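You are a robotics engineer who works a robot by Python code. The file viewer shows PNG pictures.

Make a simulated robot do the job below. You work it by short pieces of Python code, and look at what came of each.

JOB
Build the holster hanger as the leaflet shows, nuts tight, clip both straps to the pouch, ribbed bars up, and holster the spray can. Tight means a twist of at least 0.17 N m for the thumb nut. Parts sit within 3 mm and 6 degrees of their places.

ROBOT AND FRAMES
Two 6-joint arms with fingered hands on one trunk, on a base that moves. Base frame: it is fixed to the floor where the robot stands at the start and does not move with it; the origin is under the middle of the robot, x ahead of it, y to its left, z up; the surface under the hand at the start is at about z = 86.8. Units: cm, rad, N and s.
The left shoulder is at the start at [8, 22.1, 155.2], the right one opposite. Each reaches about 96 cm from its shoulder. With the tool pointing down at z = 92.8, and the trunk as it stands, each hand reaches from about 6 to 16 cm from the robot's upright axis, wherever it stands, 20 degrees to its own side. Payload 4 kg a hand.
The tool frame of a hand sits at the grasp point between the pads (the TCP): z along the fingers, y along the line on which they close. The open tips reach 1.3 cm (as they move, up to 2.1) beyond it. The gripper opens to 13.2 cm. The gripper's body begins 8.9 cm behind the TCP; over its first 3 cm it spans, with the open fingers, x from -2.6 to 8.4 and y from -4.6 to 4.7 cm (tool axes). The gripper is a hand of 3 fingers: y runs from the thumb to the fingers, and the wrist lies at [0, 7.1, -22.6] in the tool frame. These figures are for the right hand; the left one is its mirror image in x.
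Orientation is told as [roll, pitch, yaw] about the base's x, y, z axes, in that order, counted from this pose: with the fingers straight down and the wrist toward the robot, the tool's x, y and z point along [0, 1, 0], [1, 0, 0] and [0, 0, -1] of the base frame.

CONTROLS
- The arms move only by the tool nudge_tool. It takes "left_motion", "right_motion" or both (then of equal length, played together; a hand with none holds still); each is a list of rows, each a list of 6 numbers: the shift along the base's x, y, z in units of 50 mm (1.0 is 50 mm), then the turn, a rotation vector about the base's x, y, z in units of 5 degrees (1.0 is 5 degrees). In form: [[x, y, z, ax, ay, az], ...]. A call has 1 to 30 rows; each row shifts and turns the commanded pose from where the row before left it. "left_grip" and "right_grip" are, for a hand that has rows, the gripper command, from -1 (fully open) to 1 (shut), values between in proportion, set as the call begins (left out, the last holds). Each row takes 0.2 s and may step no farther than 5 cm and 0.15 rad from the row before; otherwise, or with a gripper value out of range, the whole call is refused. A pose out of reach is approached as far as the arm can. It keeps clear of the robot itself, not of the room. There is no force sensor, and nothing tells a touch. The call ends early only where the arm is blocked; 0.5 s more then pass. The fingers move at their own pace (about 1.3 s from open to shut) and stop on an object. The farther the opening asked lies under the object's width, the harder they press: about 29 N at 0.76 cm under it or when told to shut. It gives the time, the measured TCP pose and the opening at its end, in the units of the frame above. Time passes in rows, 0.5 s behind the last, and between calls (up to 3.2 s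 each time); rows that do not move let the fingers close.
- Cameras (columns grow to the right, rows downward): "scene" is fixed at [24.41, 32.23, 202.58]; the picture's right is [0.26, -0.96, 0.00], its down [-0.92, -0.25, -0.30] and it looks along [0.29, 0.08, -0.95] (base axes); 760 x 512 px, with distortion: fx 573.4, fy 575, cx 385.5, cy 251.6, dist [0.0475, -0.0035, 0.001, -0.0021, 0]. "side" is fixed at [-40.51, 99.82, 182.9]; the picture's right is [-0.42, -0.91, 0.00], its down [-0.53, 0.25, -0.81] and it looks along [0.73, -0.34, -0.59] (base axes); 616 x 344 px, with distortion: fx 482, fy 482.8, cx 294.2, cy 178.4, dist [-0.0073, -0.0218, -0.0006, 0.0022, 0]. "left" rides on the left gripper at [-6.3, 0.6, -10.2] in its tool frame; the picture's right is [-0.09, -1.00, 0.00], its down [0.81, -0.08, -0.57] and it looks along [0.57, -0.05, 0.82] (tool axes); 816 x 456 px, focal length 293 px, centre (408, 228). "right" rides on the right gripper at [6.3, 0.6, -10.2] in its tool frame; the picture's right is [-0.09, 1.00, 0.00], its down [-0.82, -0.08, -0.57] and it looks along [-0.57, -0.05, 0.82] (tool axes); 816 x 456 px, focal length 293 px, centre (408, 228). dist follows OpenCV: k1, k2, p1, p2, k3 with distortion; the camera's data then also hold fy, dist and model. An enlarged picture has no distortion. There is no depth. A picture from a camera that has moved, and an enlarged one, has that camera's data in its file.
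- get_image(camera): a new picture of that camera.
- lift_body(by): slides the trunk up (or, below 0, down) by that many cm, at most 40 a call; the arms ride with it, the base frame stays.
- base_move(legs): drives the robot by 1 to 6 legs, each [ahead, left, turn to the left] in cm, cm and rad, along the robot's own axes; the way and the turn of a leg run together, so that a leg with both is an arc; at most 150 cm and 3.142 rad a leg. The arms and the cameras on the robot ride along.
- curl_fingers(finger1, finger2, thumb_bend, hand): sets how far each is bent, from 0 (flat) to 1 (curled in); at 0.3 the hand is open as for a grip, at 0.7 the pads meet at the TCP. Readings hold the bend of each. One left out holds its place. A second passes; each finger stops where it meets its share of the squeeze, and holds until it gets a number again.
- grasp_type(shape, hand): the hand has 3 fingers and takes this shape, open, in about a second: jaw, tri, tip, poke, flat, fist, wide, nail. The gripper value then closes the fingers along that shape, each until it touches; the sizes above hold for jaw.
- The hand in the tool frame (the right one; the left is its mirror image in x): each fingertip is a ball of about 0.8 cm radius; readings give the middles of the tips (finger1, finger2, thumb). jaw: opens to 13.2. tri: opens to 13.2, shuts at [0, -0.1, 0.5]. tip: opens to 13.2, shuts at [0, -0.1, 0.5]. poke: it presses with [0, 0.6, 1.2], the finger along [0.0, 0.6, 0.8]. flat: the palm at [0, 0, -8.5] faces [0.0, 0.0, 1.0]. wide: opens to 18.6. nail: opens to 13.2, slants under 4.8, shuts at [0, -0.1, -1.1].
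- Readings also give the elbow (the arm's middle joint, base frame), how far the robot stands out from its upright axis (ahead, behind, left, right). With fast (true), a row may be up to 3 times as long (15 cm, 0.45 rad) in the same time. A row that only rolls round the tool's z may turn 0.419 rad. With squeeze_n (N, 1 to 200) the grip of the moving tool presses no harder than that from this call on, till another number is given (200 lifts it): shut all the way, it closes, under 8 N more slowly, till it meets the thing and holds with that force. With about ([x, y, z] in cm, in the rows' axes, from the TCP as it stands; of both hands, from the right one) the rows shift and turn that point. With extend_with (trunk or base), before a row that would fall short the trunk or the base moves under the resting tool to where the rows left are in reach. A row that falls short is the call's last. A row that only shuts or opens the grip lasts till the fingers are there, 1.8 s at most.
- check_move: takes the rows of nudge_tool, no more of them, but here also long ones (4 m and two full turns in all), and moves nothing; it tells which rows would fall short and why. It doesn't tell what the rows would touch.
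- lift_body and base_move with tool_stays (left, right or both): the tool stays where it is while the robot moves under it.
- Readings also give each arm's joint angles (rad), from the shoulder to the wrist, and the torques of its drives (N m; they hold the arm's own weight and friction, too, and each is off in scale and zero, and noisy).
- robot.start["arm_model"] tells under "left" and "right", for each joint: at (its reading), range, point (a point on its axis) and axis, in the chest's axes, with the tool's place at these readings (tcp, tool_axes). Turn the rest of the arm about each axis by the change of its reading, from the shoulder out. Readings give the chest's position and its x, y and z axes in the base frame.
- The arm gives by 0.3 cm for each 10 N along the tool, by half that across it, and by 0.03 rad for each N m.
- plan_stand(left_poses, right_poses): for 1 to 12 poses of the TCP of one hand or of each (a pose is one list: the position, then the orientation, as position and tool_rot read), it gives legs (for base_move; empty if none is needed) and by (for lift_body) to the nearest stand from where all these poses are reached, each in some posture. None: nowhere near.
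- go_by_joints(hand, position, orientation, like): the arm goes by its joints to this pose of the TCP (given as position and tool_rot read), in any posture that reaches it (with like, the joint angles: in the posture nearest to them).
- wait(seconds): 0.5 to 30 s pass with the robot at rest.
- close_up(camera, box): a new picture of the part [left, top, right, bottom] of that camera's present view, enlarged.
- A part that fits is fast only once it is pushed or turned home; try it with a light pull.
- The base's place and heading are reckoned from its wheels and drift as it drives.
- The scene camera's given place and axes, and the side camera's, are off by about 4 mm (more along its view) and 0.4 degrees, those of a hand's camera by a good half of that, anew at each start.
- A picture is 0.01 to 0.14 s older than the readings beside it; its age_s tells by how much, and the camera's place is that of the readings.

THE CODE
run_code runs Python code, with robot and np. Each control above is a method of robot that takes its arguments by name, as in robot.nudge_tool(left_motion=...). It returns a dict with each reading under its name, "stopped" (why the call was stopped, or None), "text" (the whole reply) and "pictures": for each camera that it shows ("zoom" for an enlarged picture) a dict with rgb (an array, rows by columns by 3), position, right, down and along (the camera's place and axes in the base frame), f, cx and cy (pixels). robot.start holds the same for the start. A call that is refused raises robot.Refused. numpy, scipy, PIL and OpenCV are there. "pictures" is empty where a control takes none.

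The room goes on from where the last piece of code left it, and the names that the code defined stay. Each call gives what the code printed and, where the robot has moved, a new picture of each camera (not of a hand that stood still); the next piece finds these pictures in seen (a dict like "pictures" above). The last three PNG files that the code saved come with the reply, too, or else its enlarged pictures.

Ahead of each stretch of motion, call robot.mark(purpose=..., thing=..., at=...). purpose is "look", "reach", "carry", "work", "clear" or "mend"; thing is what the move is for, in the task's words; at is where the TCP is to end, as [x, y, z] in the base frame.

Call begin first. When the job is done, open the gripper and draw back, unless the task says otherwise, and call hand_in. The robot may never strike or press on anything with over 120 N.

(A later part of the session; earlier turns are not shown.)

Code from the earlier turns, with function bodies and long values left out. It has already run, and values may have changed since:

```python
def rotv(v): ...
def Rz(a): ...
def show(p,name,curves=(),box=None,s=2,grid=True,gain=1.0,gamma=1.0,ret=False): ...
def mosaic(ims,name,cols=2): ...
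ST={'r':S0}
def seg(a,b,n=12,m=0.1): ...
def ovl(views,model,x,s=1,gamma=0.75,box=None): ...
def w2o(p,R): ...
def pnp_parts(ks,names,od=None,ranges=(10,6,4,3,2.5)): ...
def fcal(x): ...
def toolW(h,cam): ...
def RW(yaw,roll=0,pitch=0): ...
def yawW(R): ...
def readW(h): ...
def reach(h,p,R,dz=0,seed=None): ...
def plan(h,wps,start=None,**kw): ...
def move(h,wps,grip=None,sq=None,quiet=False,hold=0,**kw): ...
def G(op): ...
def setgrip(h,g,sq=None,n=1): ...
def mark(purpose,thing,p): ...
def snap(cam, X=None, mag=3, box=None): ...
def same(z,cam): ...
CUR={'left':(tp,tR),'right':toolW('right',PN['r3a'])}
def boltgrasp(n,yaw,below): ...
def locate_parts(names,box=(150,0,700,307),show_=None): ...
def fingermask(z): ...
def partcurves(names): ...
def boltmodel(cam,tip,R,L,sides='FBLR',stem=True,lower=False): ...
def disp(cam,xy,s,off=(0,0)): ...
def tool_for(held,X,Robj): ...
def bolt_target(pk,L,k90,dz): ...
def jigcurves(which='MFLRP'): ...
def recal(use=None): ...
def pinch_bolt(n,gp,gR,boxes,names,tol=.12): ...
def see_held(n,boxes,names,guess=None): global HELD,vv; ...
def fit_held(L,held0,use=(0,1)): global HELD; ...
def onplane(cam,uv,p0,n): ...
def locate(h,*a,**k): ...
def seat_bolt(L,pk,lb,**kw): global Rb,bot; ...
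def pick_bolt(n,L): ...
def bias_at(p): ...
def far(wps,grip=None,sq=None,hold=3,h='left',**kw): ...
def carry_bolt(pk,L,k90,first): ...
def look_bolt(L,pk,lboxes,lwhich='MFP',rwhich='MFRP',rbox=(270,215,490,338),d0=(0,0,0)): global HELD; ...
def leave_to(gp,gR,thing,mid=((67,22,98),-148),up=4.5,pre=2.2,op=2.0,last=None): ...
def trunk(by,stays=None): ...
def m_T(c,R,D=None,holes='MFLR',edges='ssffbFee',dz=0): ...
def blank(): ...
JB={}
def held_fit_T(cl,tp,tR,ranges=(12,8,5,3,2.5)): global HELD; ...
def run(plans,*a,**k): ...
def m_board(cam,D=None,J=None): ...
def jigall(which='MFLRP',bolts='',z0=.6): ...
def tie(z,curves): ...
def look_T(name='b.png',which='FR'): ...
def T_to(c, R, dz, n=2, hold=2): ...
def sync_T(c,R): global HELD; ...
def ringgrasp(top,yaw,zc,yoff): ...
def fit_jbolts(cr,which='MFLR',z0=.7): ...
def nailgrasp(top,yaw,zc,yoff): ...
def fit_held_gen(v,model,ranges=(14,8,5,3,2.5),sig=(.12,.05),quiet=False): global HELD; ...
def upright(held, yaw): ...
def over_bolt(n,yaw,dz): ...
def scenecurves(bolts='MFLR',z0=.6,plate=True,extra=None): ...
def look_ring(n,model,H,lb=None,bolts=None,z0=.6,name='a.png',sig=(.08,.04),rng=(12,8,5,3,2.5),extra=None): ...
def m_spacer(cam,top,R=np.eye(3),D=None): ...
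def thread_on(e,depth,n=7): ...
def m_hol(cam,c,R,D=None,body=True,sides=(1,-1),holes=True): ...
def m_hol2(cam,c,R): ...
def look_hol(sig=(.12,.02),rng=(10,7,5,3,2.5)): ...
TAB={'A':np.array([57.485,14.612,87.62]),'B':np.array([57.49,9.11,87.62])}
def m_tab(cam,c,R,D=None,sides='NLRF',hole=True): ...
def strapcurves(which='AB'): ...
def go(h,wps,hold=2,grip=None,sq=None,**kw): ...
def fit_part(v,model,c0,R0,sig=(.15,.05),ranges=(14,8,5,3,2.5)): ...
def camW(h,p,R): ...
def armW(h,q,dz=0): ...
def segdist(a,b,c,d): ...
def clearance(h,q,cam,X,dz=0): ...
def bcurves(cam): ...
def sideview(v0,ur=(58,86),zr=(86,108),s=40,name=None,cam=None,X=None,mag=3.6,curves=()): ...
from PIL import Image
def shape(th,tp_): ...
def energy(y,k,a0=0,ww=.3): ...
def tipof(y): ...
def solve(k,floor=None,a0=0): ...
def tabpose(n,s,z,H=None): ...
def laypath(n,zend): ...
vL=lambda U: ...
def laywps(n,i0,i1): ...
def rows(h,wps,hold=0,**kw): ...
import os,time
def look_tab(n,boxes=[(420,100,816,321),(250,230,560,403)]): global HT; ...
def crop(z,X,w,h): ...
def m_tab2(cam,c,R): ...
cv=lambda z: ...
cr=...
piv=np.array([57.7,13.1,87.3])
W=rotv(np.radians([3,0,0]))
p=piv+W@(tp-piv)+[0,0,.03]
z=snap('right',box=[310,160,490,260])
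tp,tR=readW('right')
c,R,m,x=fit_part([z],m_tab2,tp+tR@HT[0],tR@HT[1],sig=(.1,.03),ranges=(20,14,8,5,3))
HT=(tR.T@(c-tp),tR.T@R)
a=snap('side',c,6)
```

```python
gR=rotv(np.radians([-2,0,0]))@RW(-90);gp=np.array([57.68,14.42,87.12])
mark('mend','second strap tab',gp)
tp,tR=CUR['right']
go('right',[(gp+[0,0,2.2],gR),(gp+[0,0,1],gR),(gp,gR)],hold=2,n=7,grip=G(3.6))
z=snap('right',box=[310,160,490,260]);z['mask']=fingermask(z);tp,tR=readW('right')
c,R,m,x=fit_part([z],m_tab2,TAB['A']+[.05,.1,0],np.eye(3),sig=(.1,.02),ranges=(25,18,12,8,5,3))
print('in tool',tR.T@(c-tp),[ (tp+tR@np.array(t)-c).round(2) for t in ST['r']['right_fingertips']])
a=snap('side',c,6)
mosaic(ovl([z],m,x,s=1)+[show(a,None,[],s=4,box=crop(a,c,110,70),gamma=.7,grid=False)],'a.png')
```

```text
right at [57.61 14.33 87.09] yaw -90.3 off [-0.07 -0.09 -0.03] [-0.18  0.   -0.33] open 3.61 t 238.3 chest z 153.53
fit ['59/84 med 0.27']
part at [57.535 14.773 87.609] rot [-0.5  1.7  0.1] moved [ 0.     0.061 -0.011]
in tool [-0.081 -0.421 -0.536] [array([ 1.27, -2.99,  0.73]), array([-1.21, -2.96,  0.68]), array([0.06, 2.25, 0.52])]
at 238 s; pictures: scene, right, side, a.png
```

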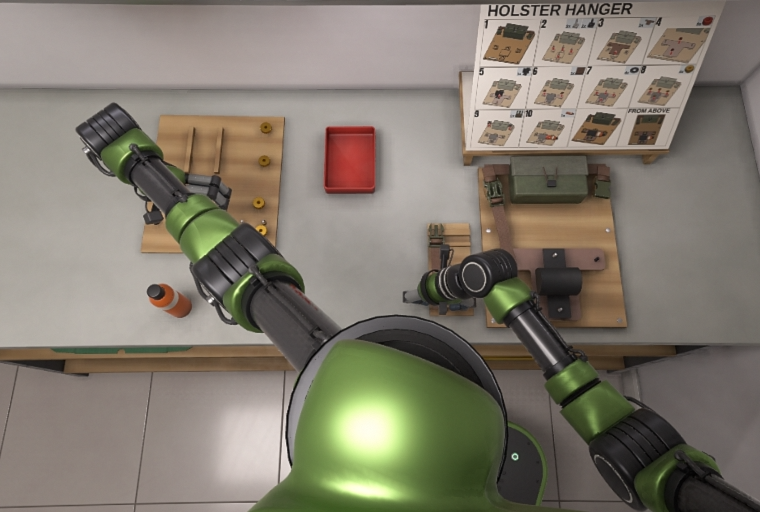

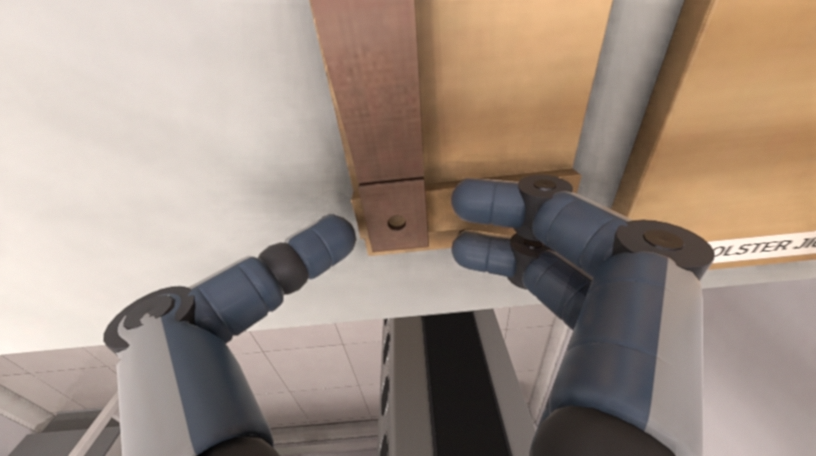

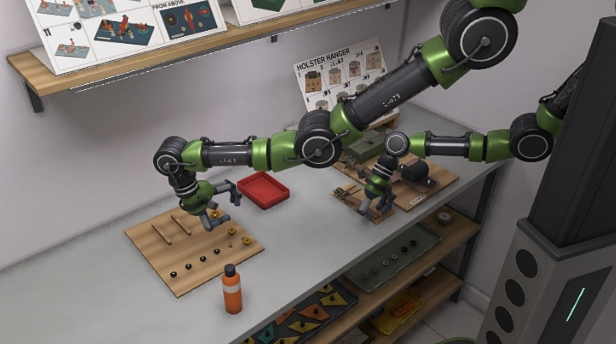

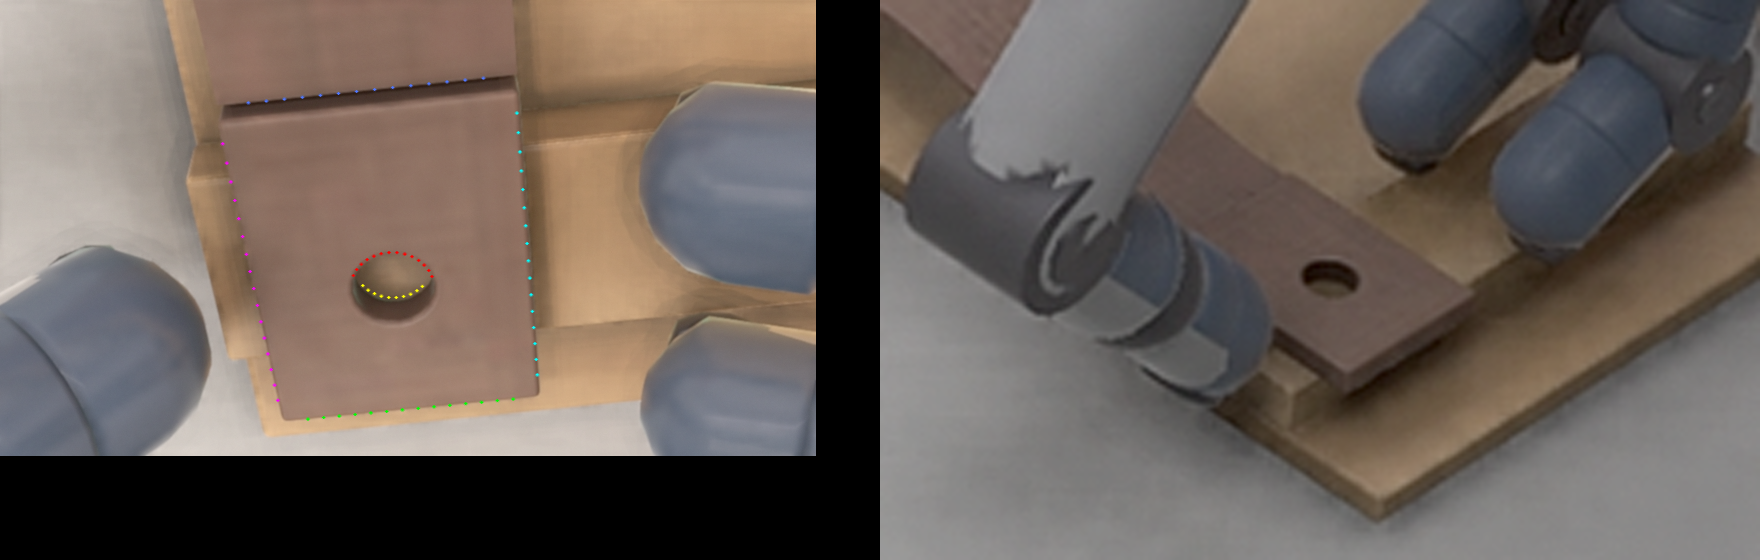

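```python
setgrip('right',1,sq=5)
def held_tab(sig=(.1,.03)):
    global HT
    z=snap('right',box=[310,160,490,260]);z['mask']=fingermask(z);tp,tR=readW('right')
    c,R,m,x=fit_part([z],m_tab2,tp+tR@HT[0],tR@HT[1],sig=sig,ranges=(25,18,12,8,5,3))
    HT=(tR.T@(c-tp),tR.T@R);print('in tool',HT[0],ST['r']['right_opening'],ST['r']['right_fingertips'])
    a=snap('side',c,6)
    mosaic(ovl([z],m,x,s=1)+[show(a,None,[],s=4,box=crop(a,c,110,70),gamma=.7,grid=False)],'a.png')
HT=(tR.T@(c-tp),tR.T@R);held_tab()
if ST['r']['right_opening']<1.85 and ST['r']['right_opening']>1.1:
    tp,tR=CUR['right']
    rows('right',[(tp+[.1*z,0,z],tR) for z in(.15,.3,.5,.9,1.6,2.4)]);held_tab()
```

```text
right open 1.62 [[1.27, 1.21, -1.06], [-1.21, 1.23, -1.1], [0.03, -1.95, -1.31]] [0.73, 0.73, 0.48]
fit ['38/84 med 0.12']
part at [57.517 14.921 87.669] rot [-0.2  1.3 -1.3] moved [-0.011  0.136  0.039]
in tool [-0.093 -0.555 -0.58 ] 1.62 [[1.27, 1.21, -1.06], [-1.21, 1.23, -1.1], [0.03, -1.95, -1.31]]
right at [57.99 14.29 89.53] yaw -90.6 off [ 0.07 -0.13  0.01] [-0.12  0.06 -0.56] open 1.59 t 241.6 chest z 153.53
fit ['54/84 med 0.07']
part at [57.87  14.879 89.956] rot [-1.4  0.7 -0.7] moved [-0.03   0.013 -0.133]
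in tool [-0.122 -0.573 -0.448] 1.59 [[1.27, 1.21, -1.06], [-1.21, 1.23, -1.1], [0.03, -1.95, -1.31]]
at 242 s; pictures: scene, right, side, a.png
```

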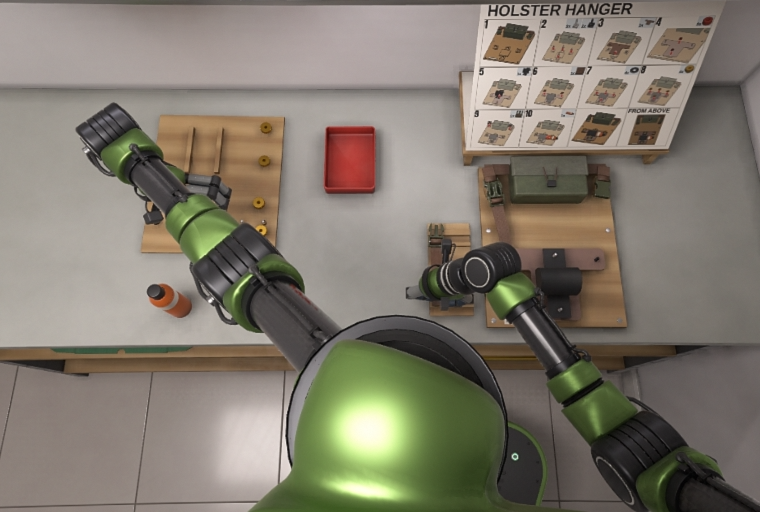

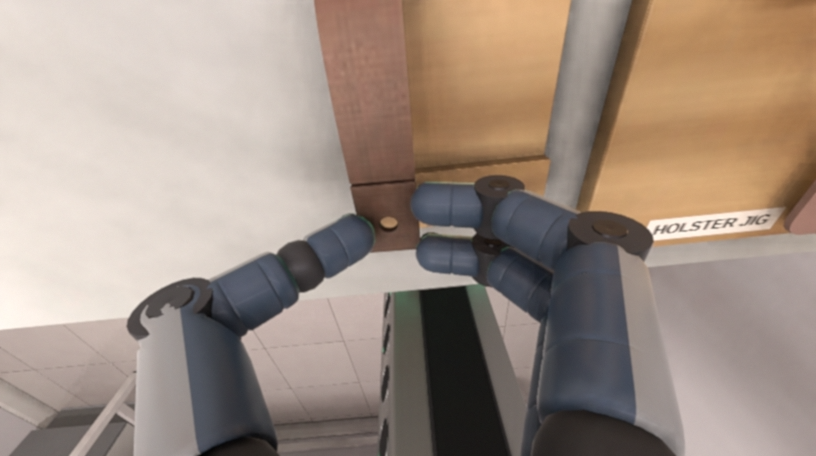

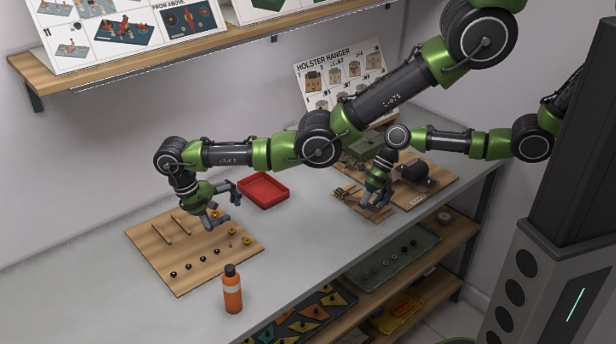

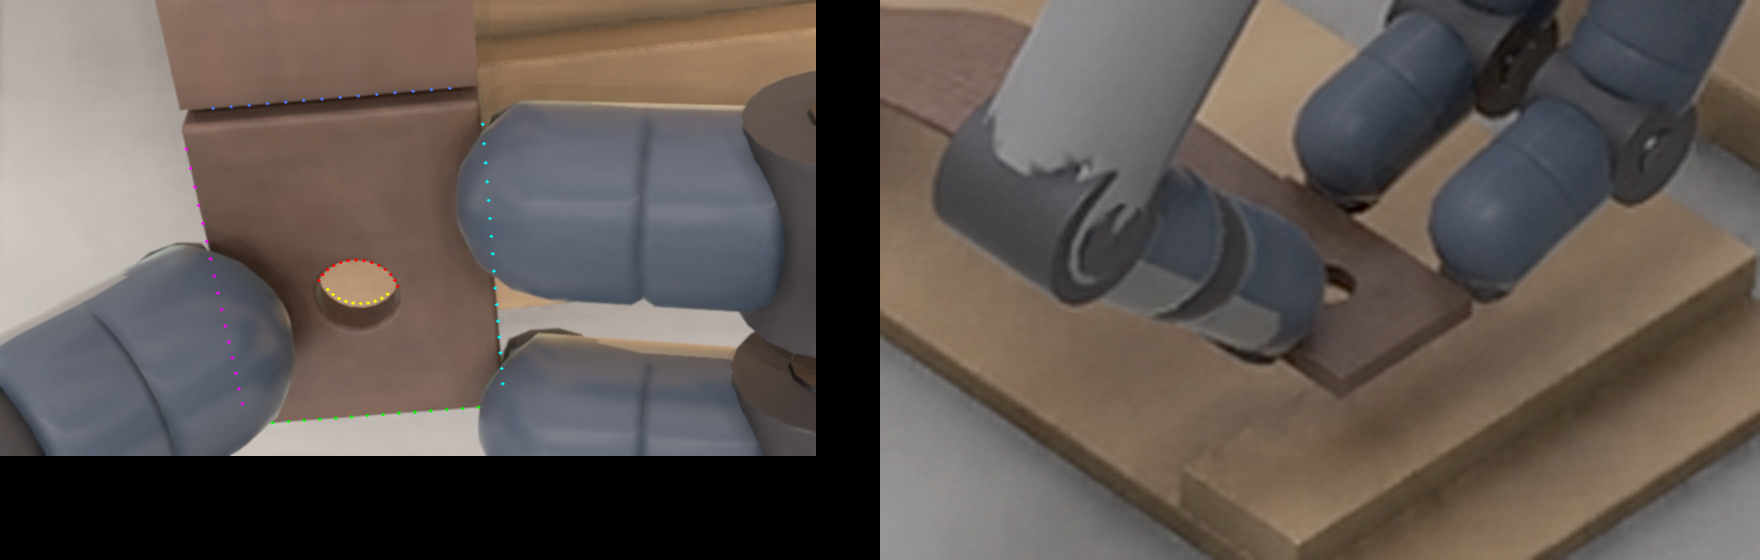

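```python
tp,tR=CUR['right'];HT=(np.array([-.11,-.565,-.52]),HT[1]);p0=np.array([57.7,14.3,87.1])
up=[(p0+[s,0,h],tR) for s,h in((.7,4.2),(1.4,6),(2.6,8),(4.4,10),(7,12),(9,13.6),(9.8,16))]
mid=[tool_for(HT,[67.8,v,z],Rz(np.radians(a))) for v,z,a in((10,105.3,-1),(-3,105.8,-5),(-14,105.5,-9))]
fw=[tabpose('R',3.5,104.9),tabpose('R',7,104.4),tabpose('R',10.2,104.0)]
mark('carry','second strap tab',tabpose('R',0,88.9)[0])
ps,_=plan('right',up+mid+fw,v=2.8);print(len(ps))
ps=ps+laywps('R',0,7)
run({'right':(ps,[w2o(*x) for x in ps])})
vR=lambda U:-17.92+1.25-(U-66)*np.tan(np.radians(10))
Image.fromarray(sideview(vR,ur=(64,88),zr=(88,104),s=45,mag=3.6,X=[77,-19,95])).save('d.png')
mosaic([show(snap('scene',np.array([79,-20,92.]),6),None,[],s=1,grid=False),show(snap('side',np.array([77,-20,93.]),6),None,[],s=1.3,grid=False)],'a.png')
```

```text
25
right at [ 69.46 -19.01  98.83] yaw -100.1 off [ 0.16  0.03 -0.01] [-0.31 -0.14 -0.17] open 1.59 t 249.1 chest z 153.46
at 249 s; pictures: scene, right, side, d.png, a.png
```

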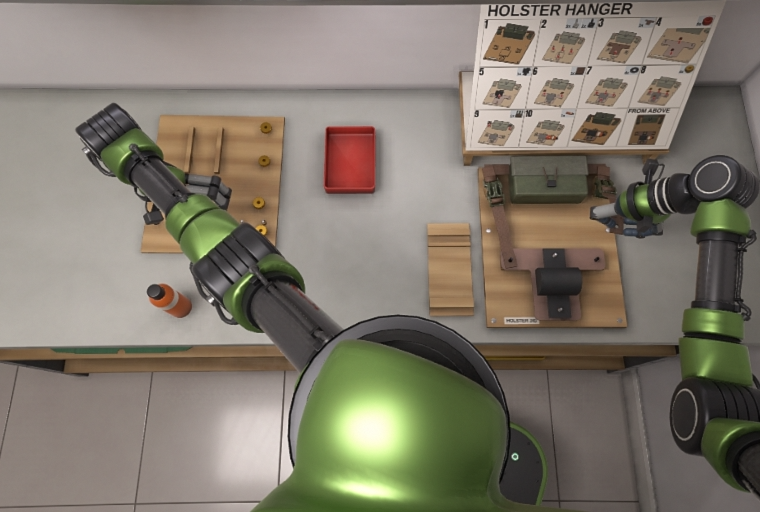

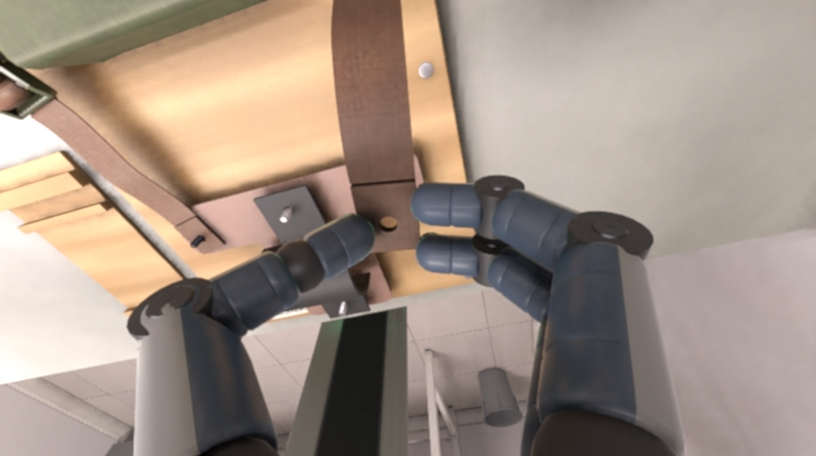

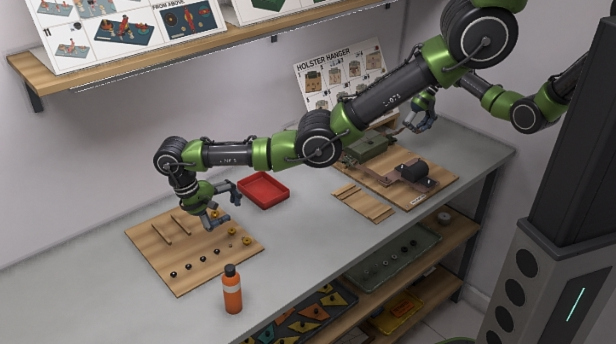

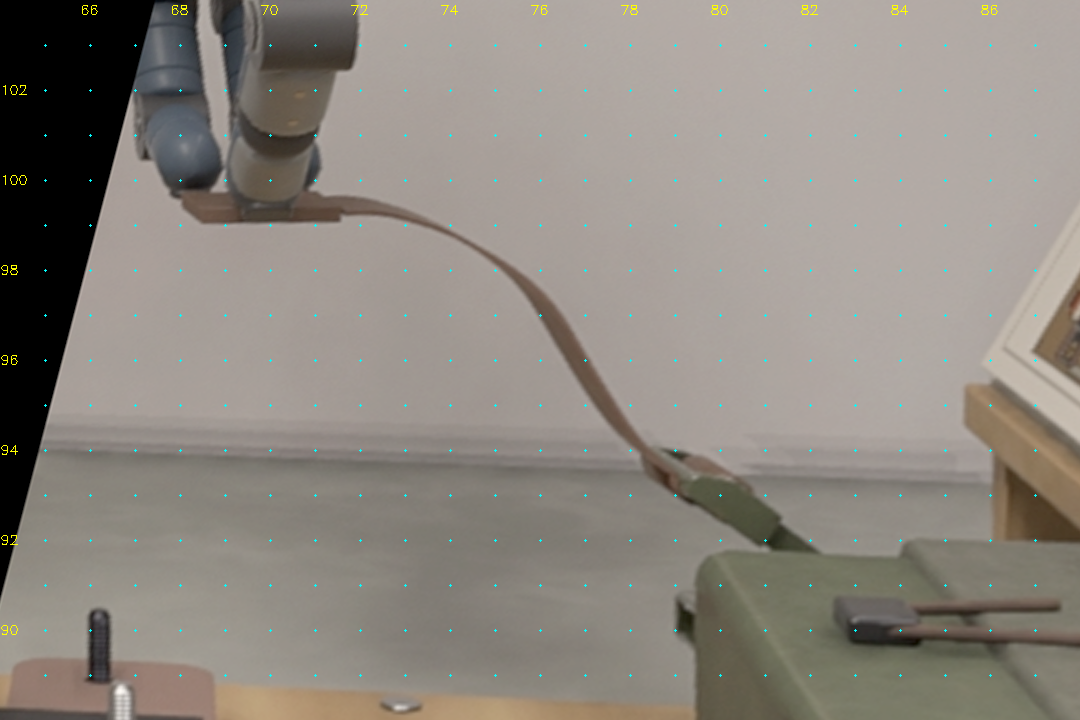

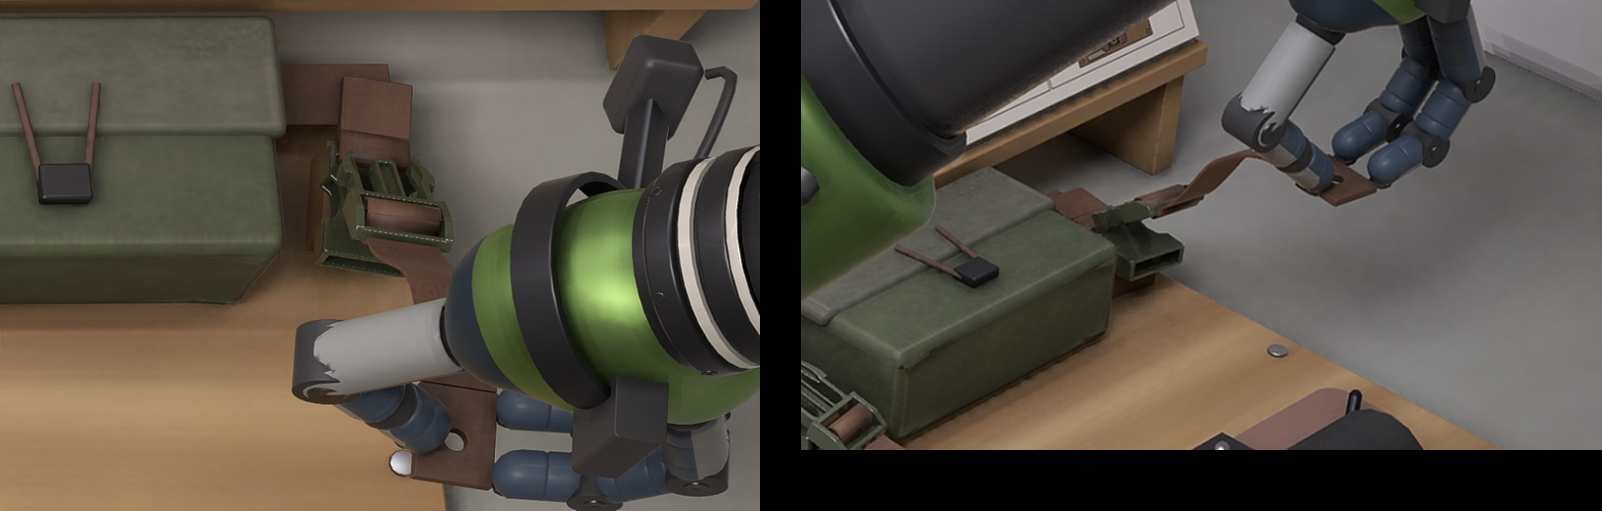

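```python
X=np.array([81.5,-20.5,91.5])
a=snap('scene',X,6);b=snap('side',X,6)
mosaic([show(a,None,[],s=5,box=crop(a,X,90,80),gamma=.65,grid=True),show(b,None,[],s=6,box=crop(b,X,80,60),gamma=.65,grid=True)],'a.png')
```

```text
at 249 s; pictures: a.png
```

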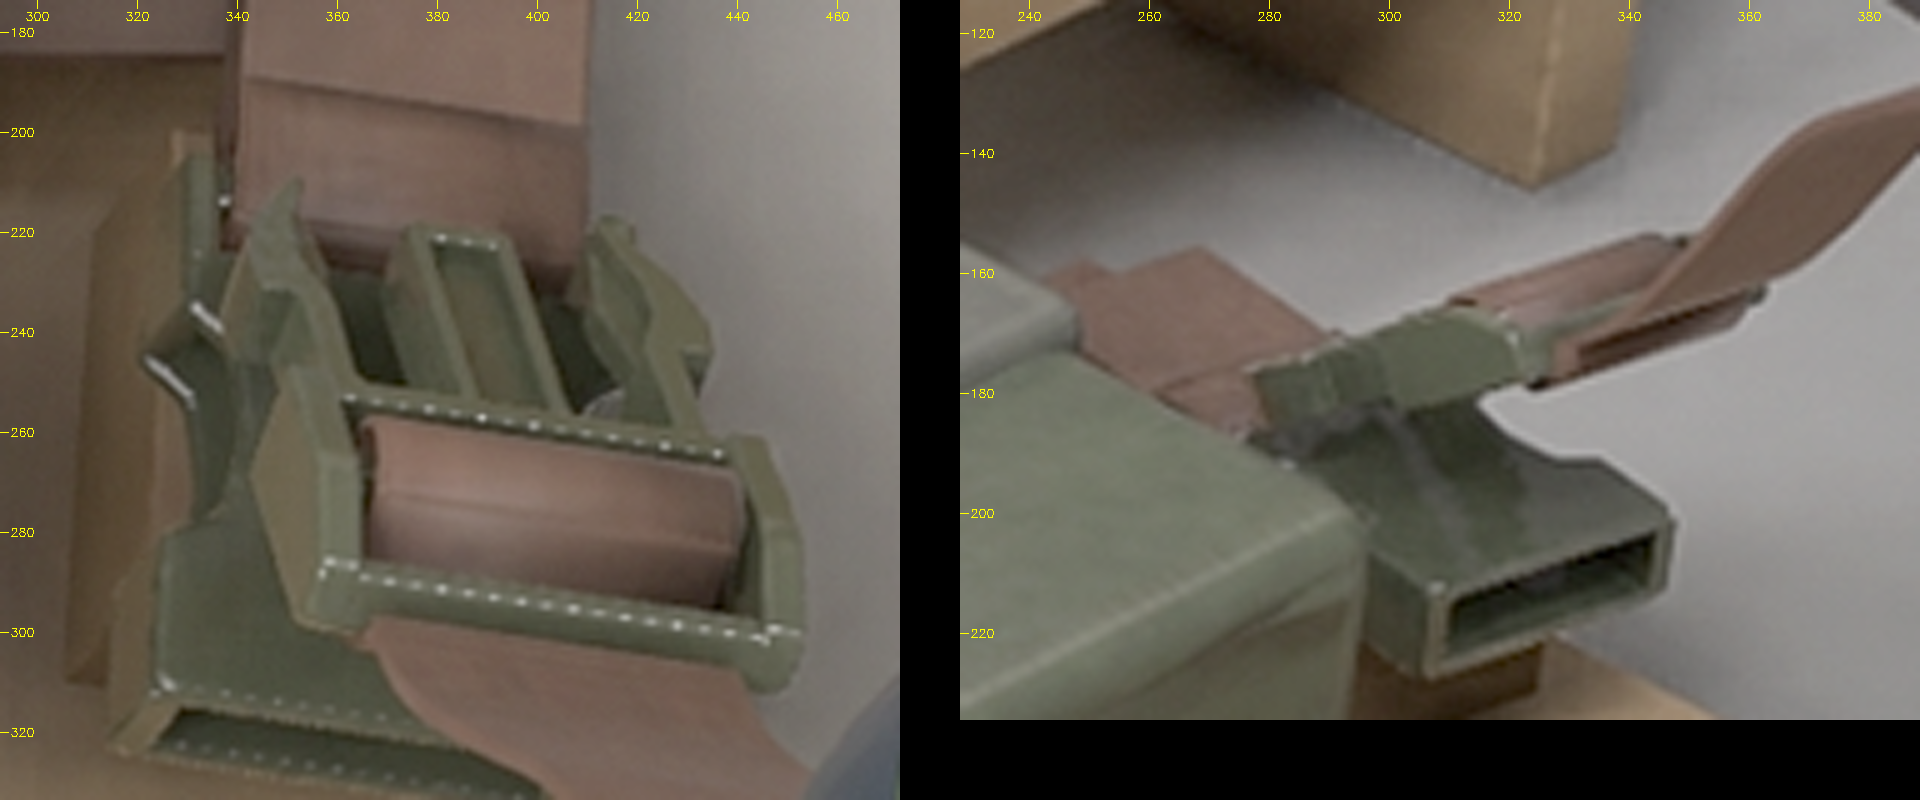

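```python
rows('right',laywps('R',7,13)+[tabpose('R',-.1,91.7),tabpose('R',-.1,JB['R'][2]+.4+.45)],hold=2)
BR=[(0,80,400,303),(300,0,700,223),(230,230,560,414)]
e,R=look_tab('R',BR)
```

```text
right at [ 65.78 -18.75  90.45] yaw -99.9 off [-0.22 -0.29  0.  ] [ 0.24  0.   -0.  ] open 1.59 t 251.2 chest z 153.46
fit ['92/356 med 0.44', '20/356 med 0.39', '57/356 med 0.35']
right pnp d [ 0.07  0.05 -0.01] [0.07 0.13 0.29] sd [0.01 0.01 0.02] tool [ 65.951 -18.738  90.353] yaw -99.59 tilt [ 0.36 -0.38] vs CUR [-0.05 -0.28 -0.09]
fit ['50/84 med 0.26', '29/36 med 0.40', '17/31 med 0.85']
part at [ 65.994 -18.102  90.964] rot [  1.3   0.1 -10.2] moved [0.061 0.058 0.095]
>>> hole bottom - tip [-0.093 -0.199  0.456] in tool [-0.059 -0.632 -0.615]
at 251 s; pictures: scene, right, side, c.png, a.png
```

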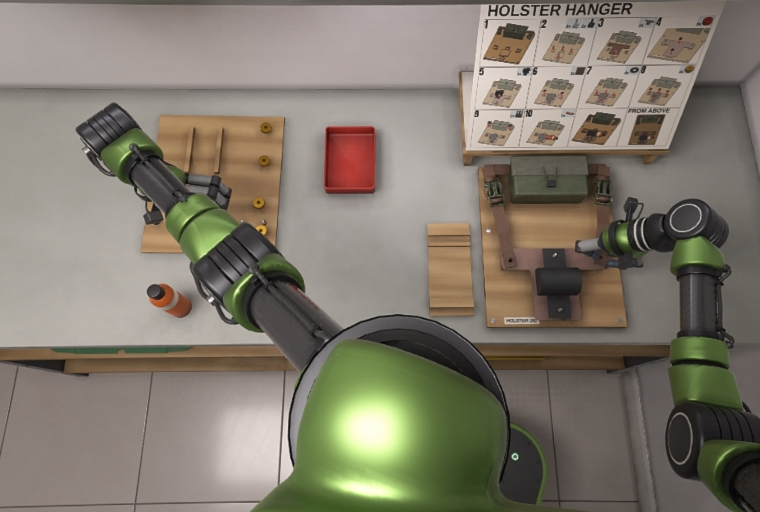

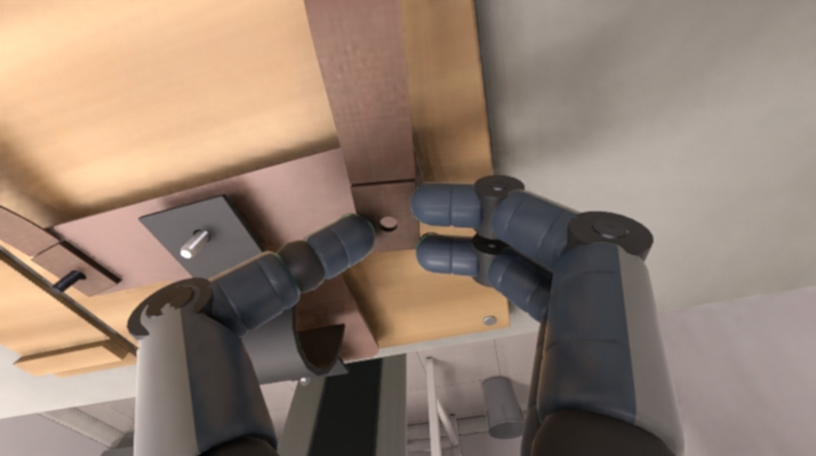

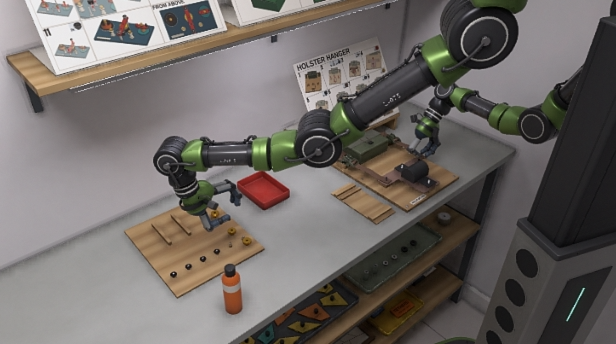

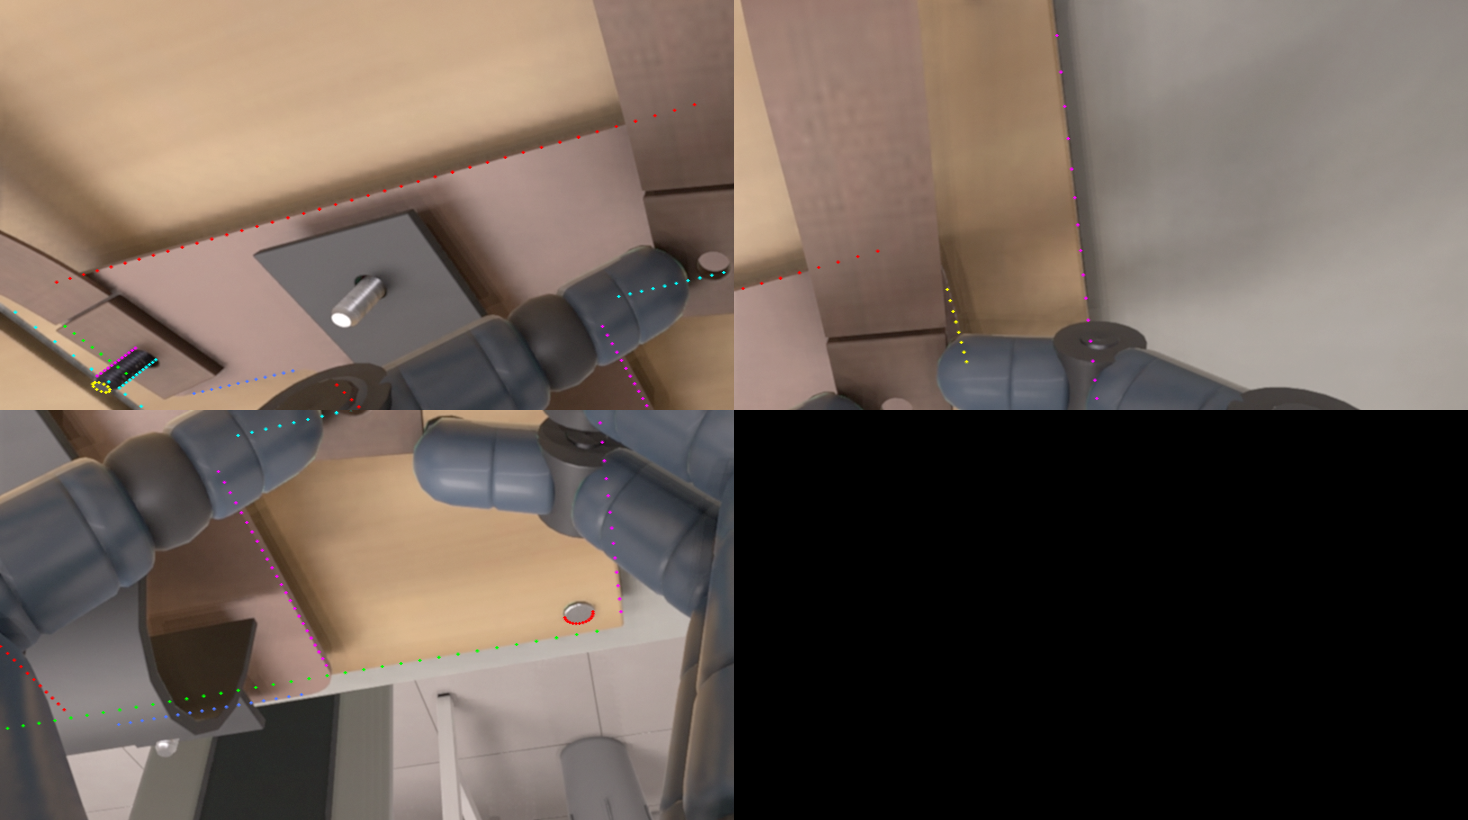

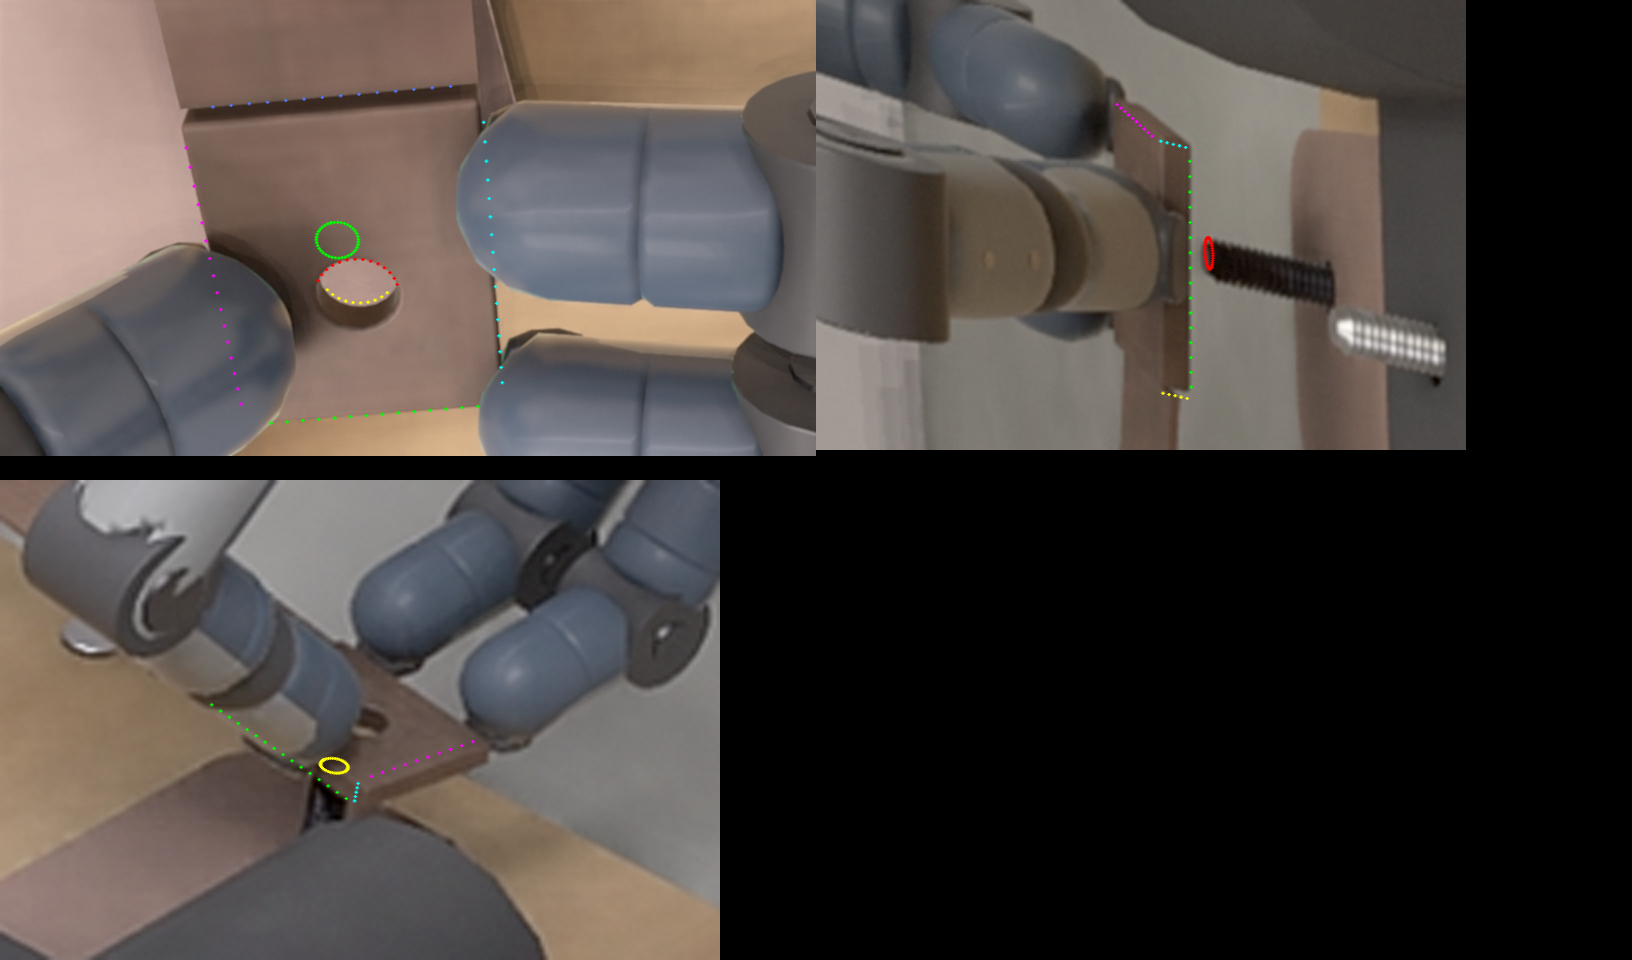

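```python
tp,tR=CUR['right'];p=tp+[.13,.21,-.2]
rows('right',[(p+[0,0,.1],tR),(p,tR)],hold=1)
e,R=look_tab('R',BR);blank()
```

```text
right at [ 65.84 -18.34  90.38] yaw -99.9 off [-0.24  0.19  0.23] [-0.17 -0.13 -0.3 ] open 1.59 t 252.0 chest z 153.46
fit ['88/356 med 0.44', '15/356 med 0.60', '62/356 med 0.28']
right pnp d [ 0.18 -0.04 -0.07] [0.08 0.09 0.39] sd [0.01 0.01 0.01] tool [ 66.088 -18.329  90.225] yaw -99.59 tilt [ 0.37 -0.41] vs CUR [0.01 0.2  0.07]
fit ['50/84 med 0.22', '26/36 med 0.37', '12/31 med 1.21']
part at [ 66.139 -17.695  90.85 ] rot [  0.5  -0.2 -10.3] moved [ 0.008 -0.003  0.014]
>>> hole bottom - tip [0.053 0.201 0.342] in tool [-0.051 -0.63  -0.629]
at 252 s; pictures: scene, right, side, c.png, a.png, b.png
```

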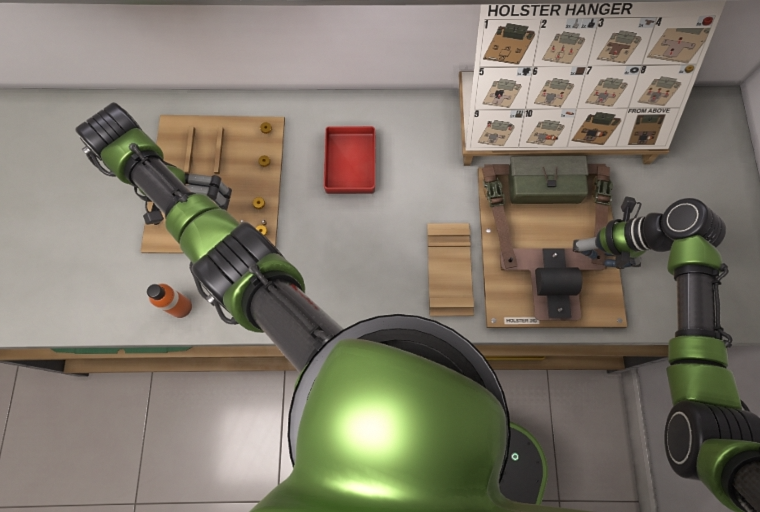

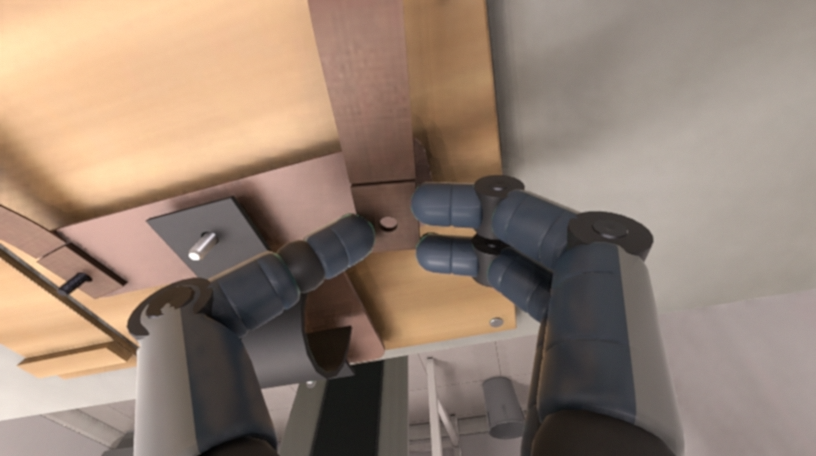

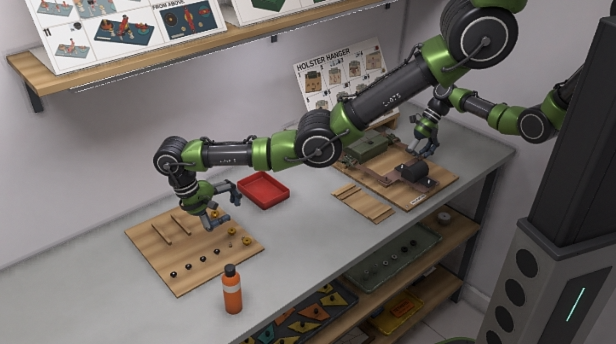

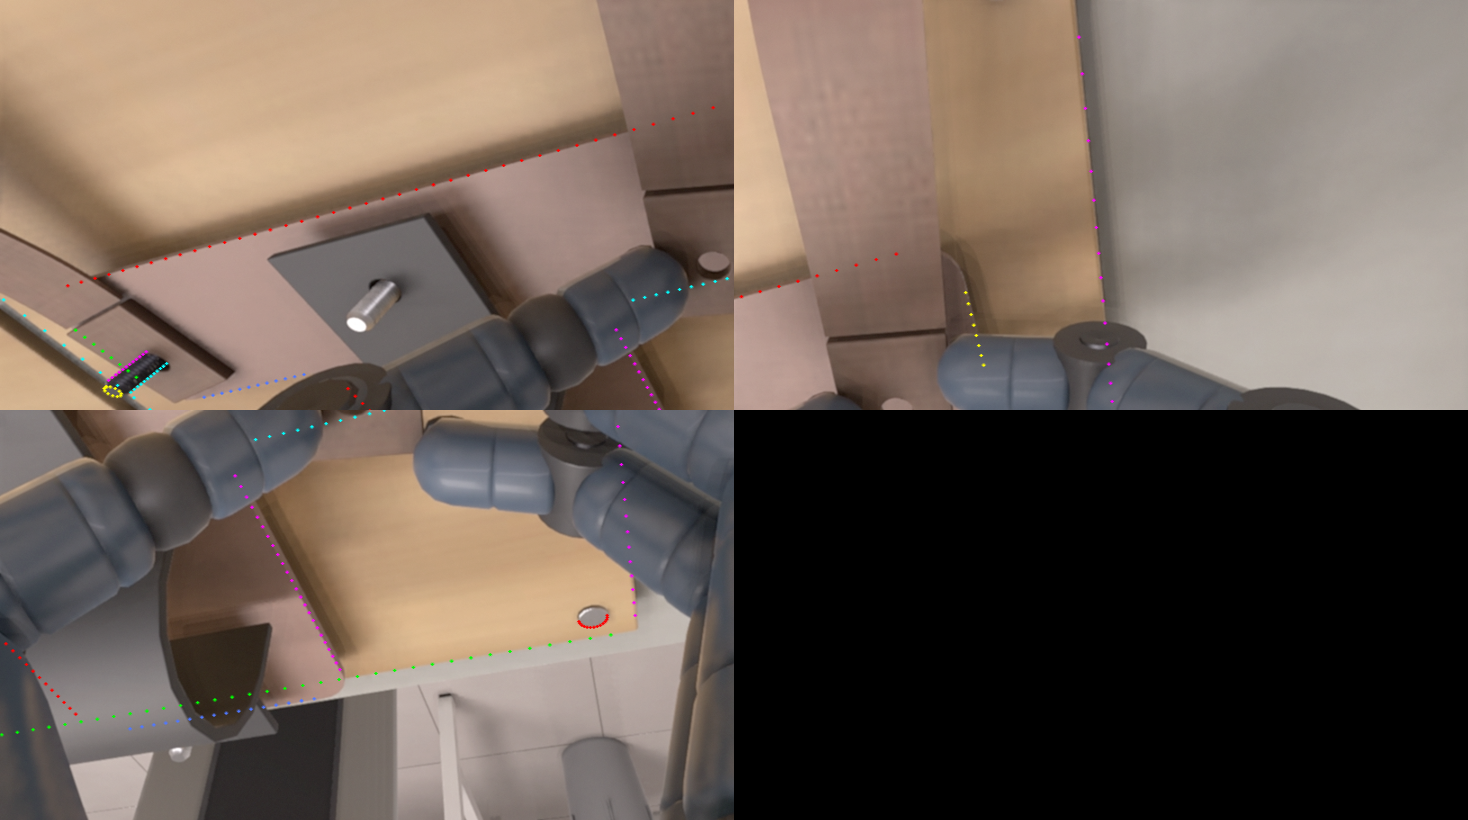

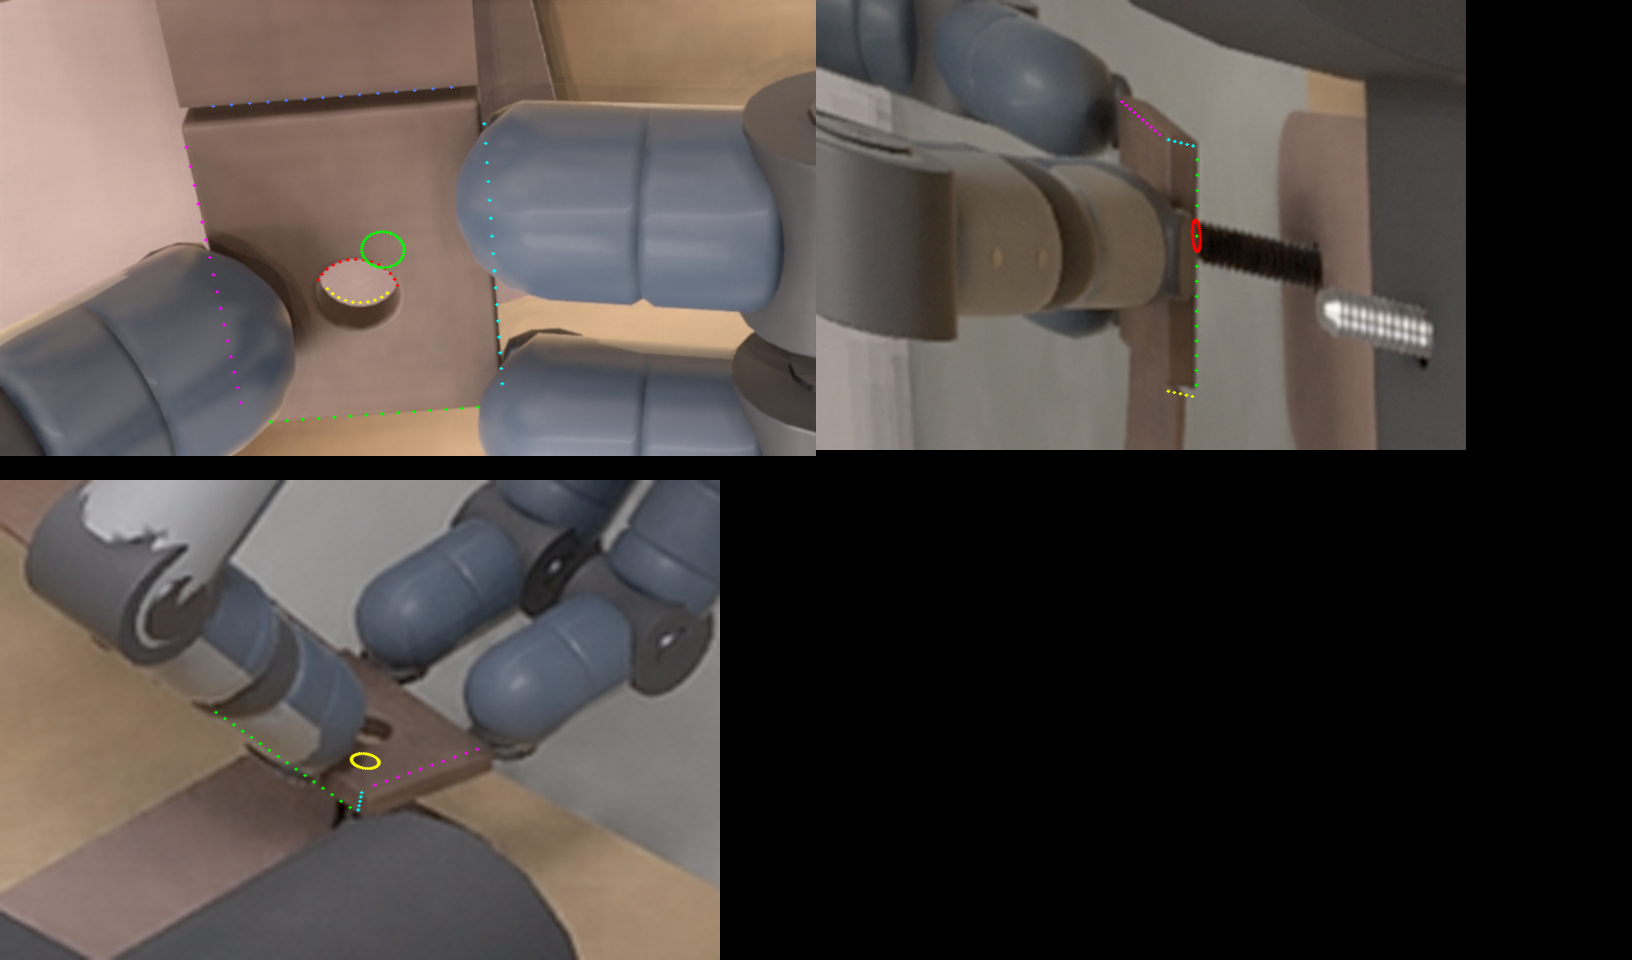

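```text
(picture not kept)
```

```python
tp,tR=CUR['right'];p=tp+[-.01,-.11,-.15]
rows('right',[(p,tR)],hold=1)
e,R=look_tab('R',BR);os.remove('c.png')
```

```text
right at [ 65.91 -18.58  90.02] yaw -99.9 off [-0.16 -0.14 -0.06] [-0.14 -0.12 -0.31] open 1.59 t 252.5 chest z 153.46
fit ['85/356 med 0.37', '19/356 med 0.37', '57/356 med 0.32']
right pnp d [ 0.23 -0.01  0.04] [-0.05  0.16  0.29] sd [0.01 0.01 0.02] tool [ 66.104 -18.558  90.039] yaw -99.59 tilt [ 0.37 -0.46] vs CUR [ 0.03 -0.12 -0.04]
fit ['49/84 med 0.30', '22/36 med 0.47', '20/31 med 0.41']
part at [ 66.148 -17.922  90.652] rot [  1.    0.1 -10.2] moved [-0.007  0.002 -0.011]
>>> hole bottom - tip [ 0.061 -0.022  0.144] in tool [-0.058 -0.631 -0.618]
at 253 s; pictures: scene, side, a.png
```

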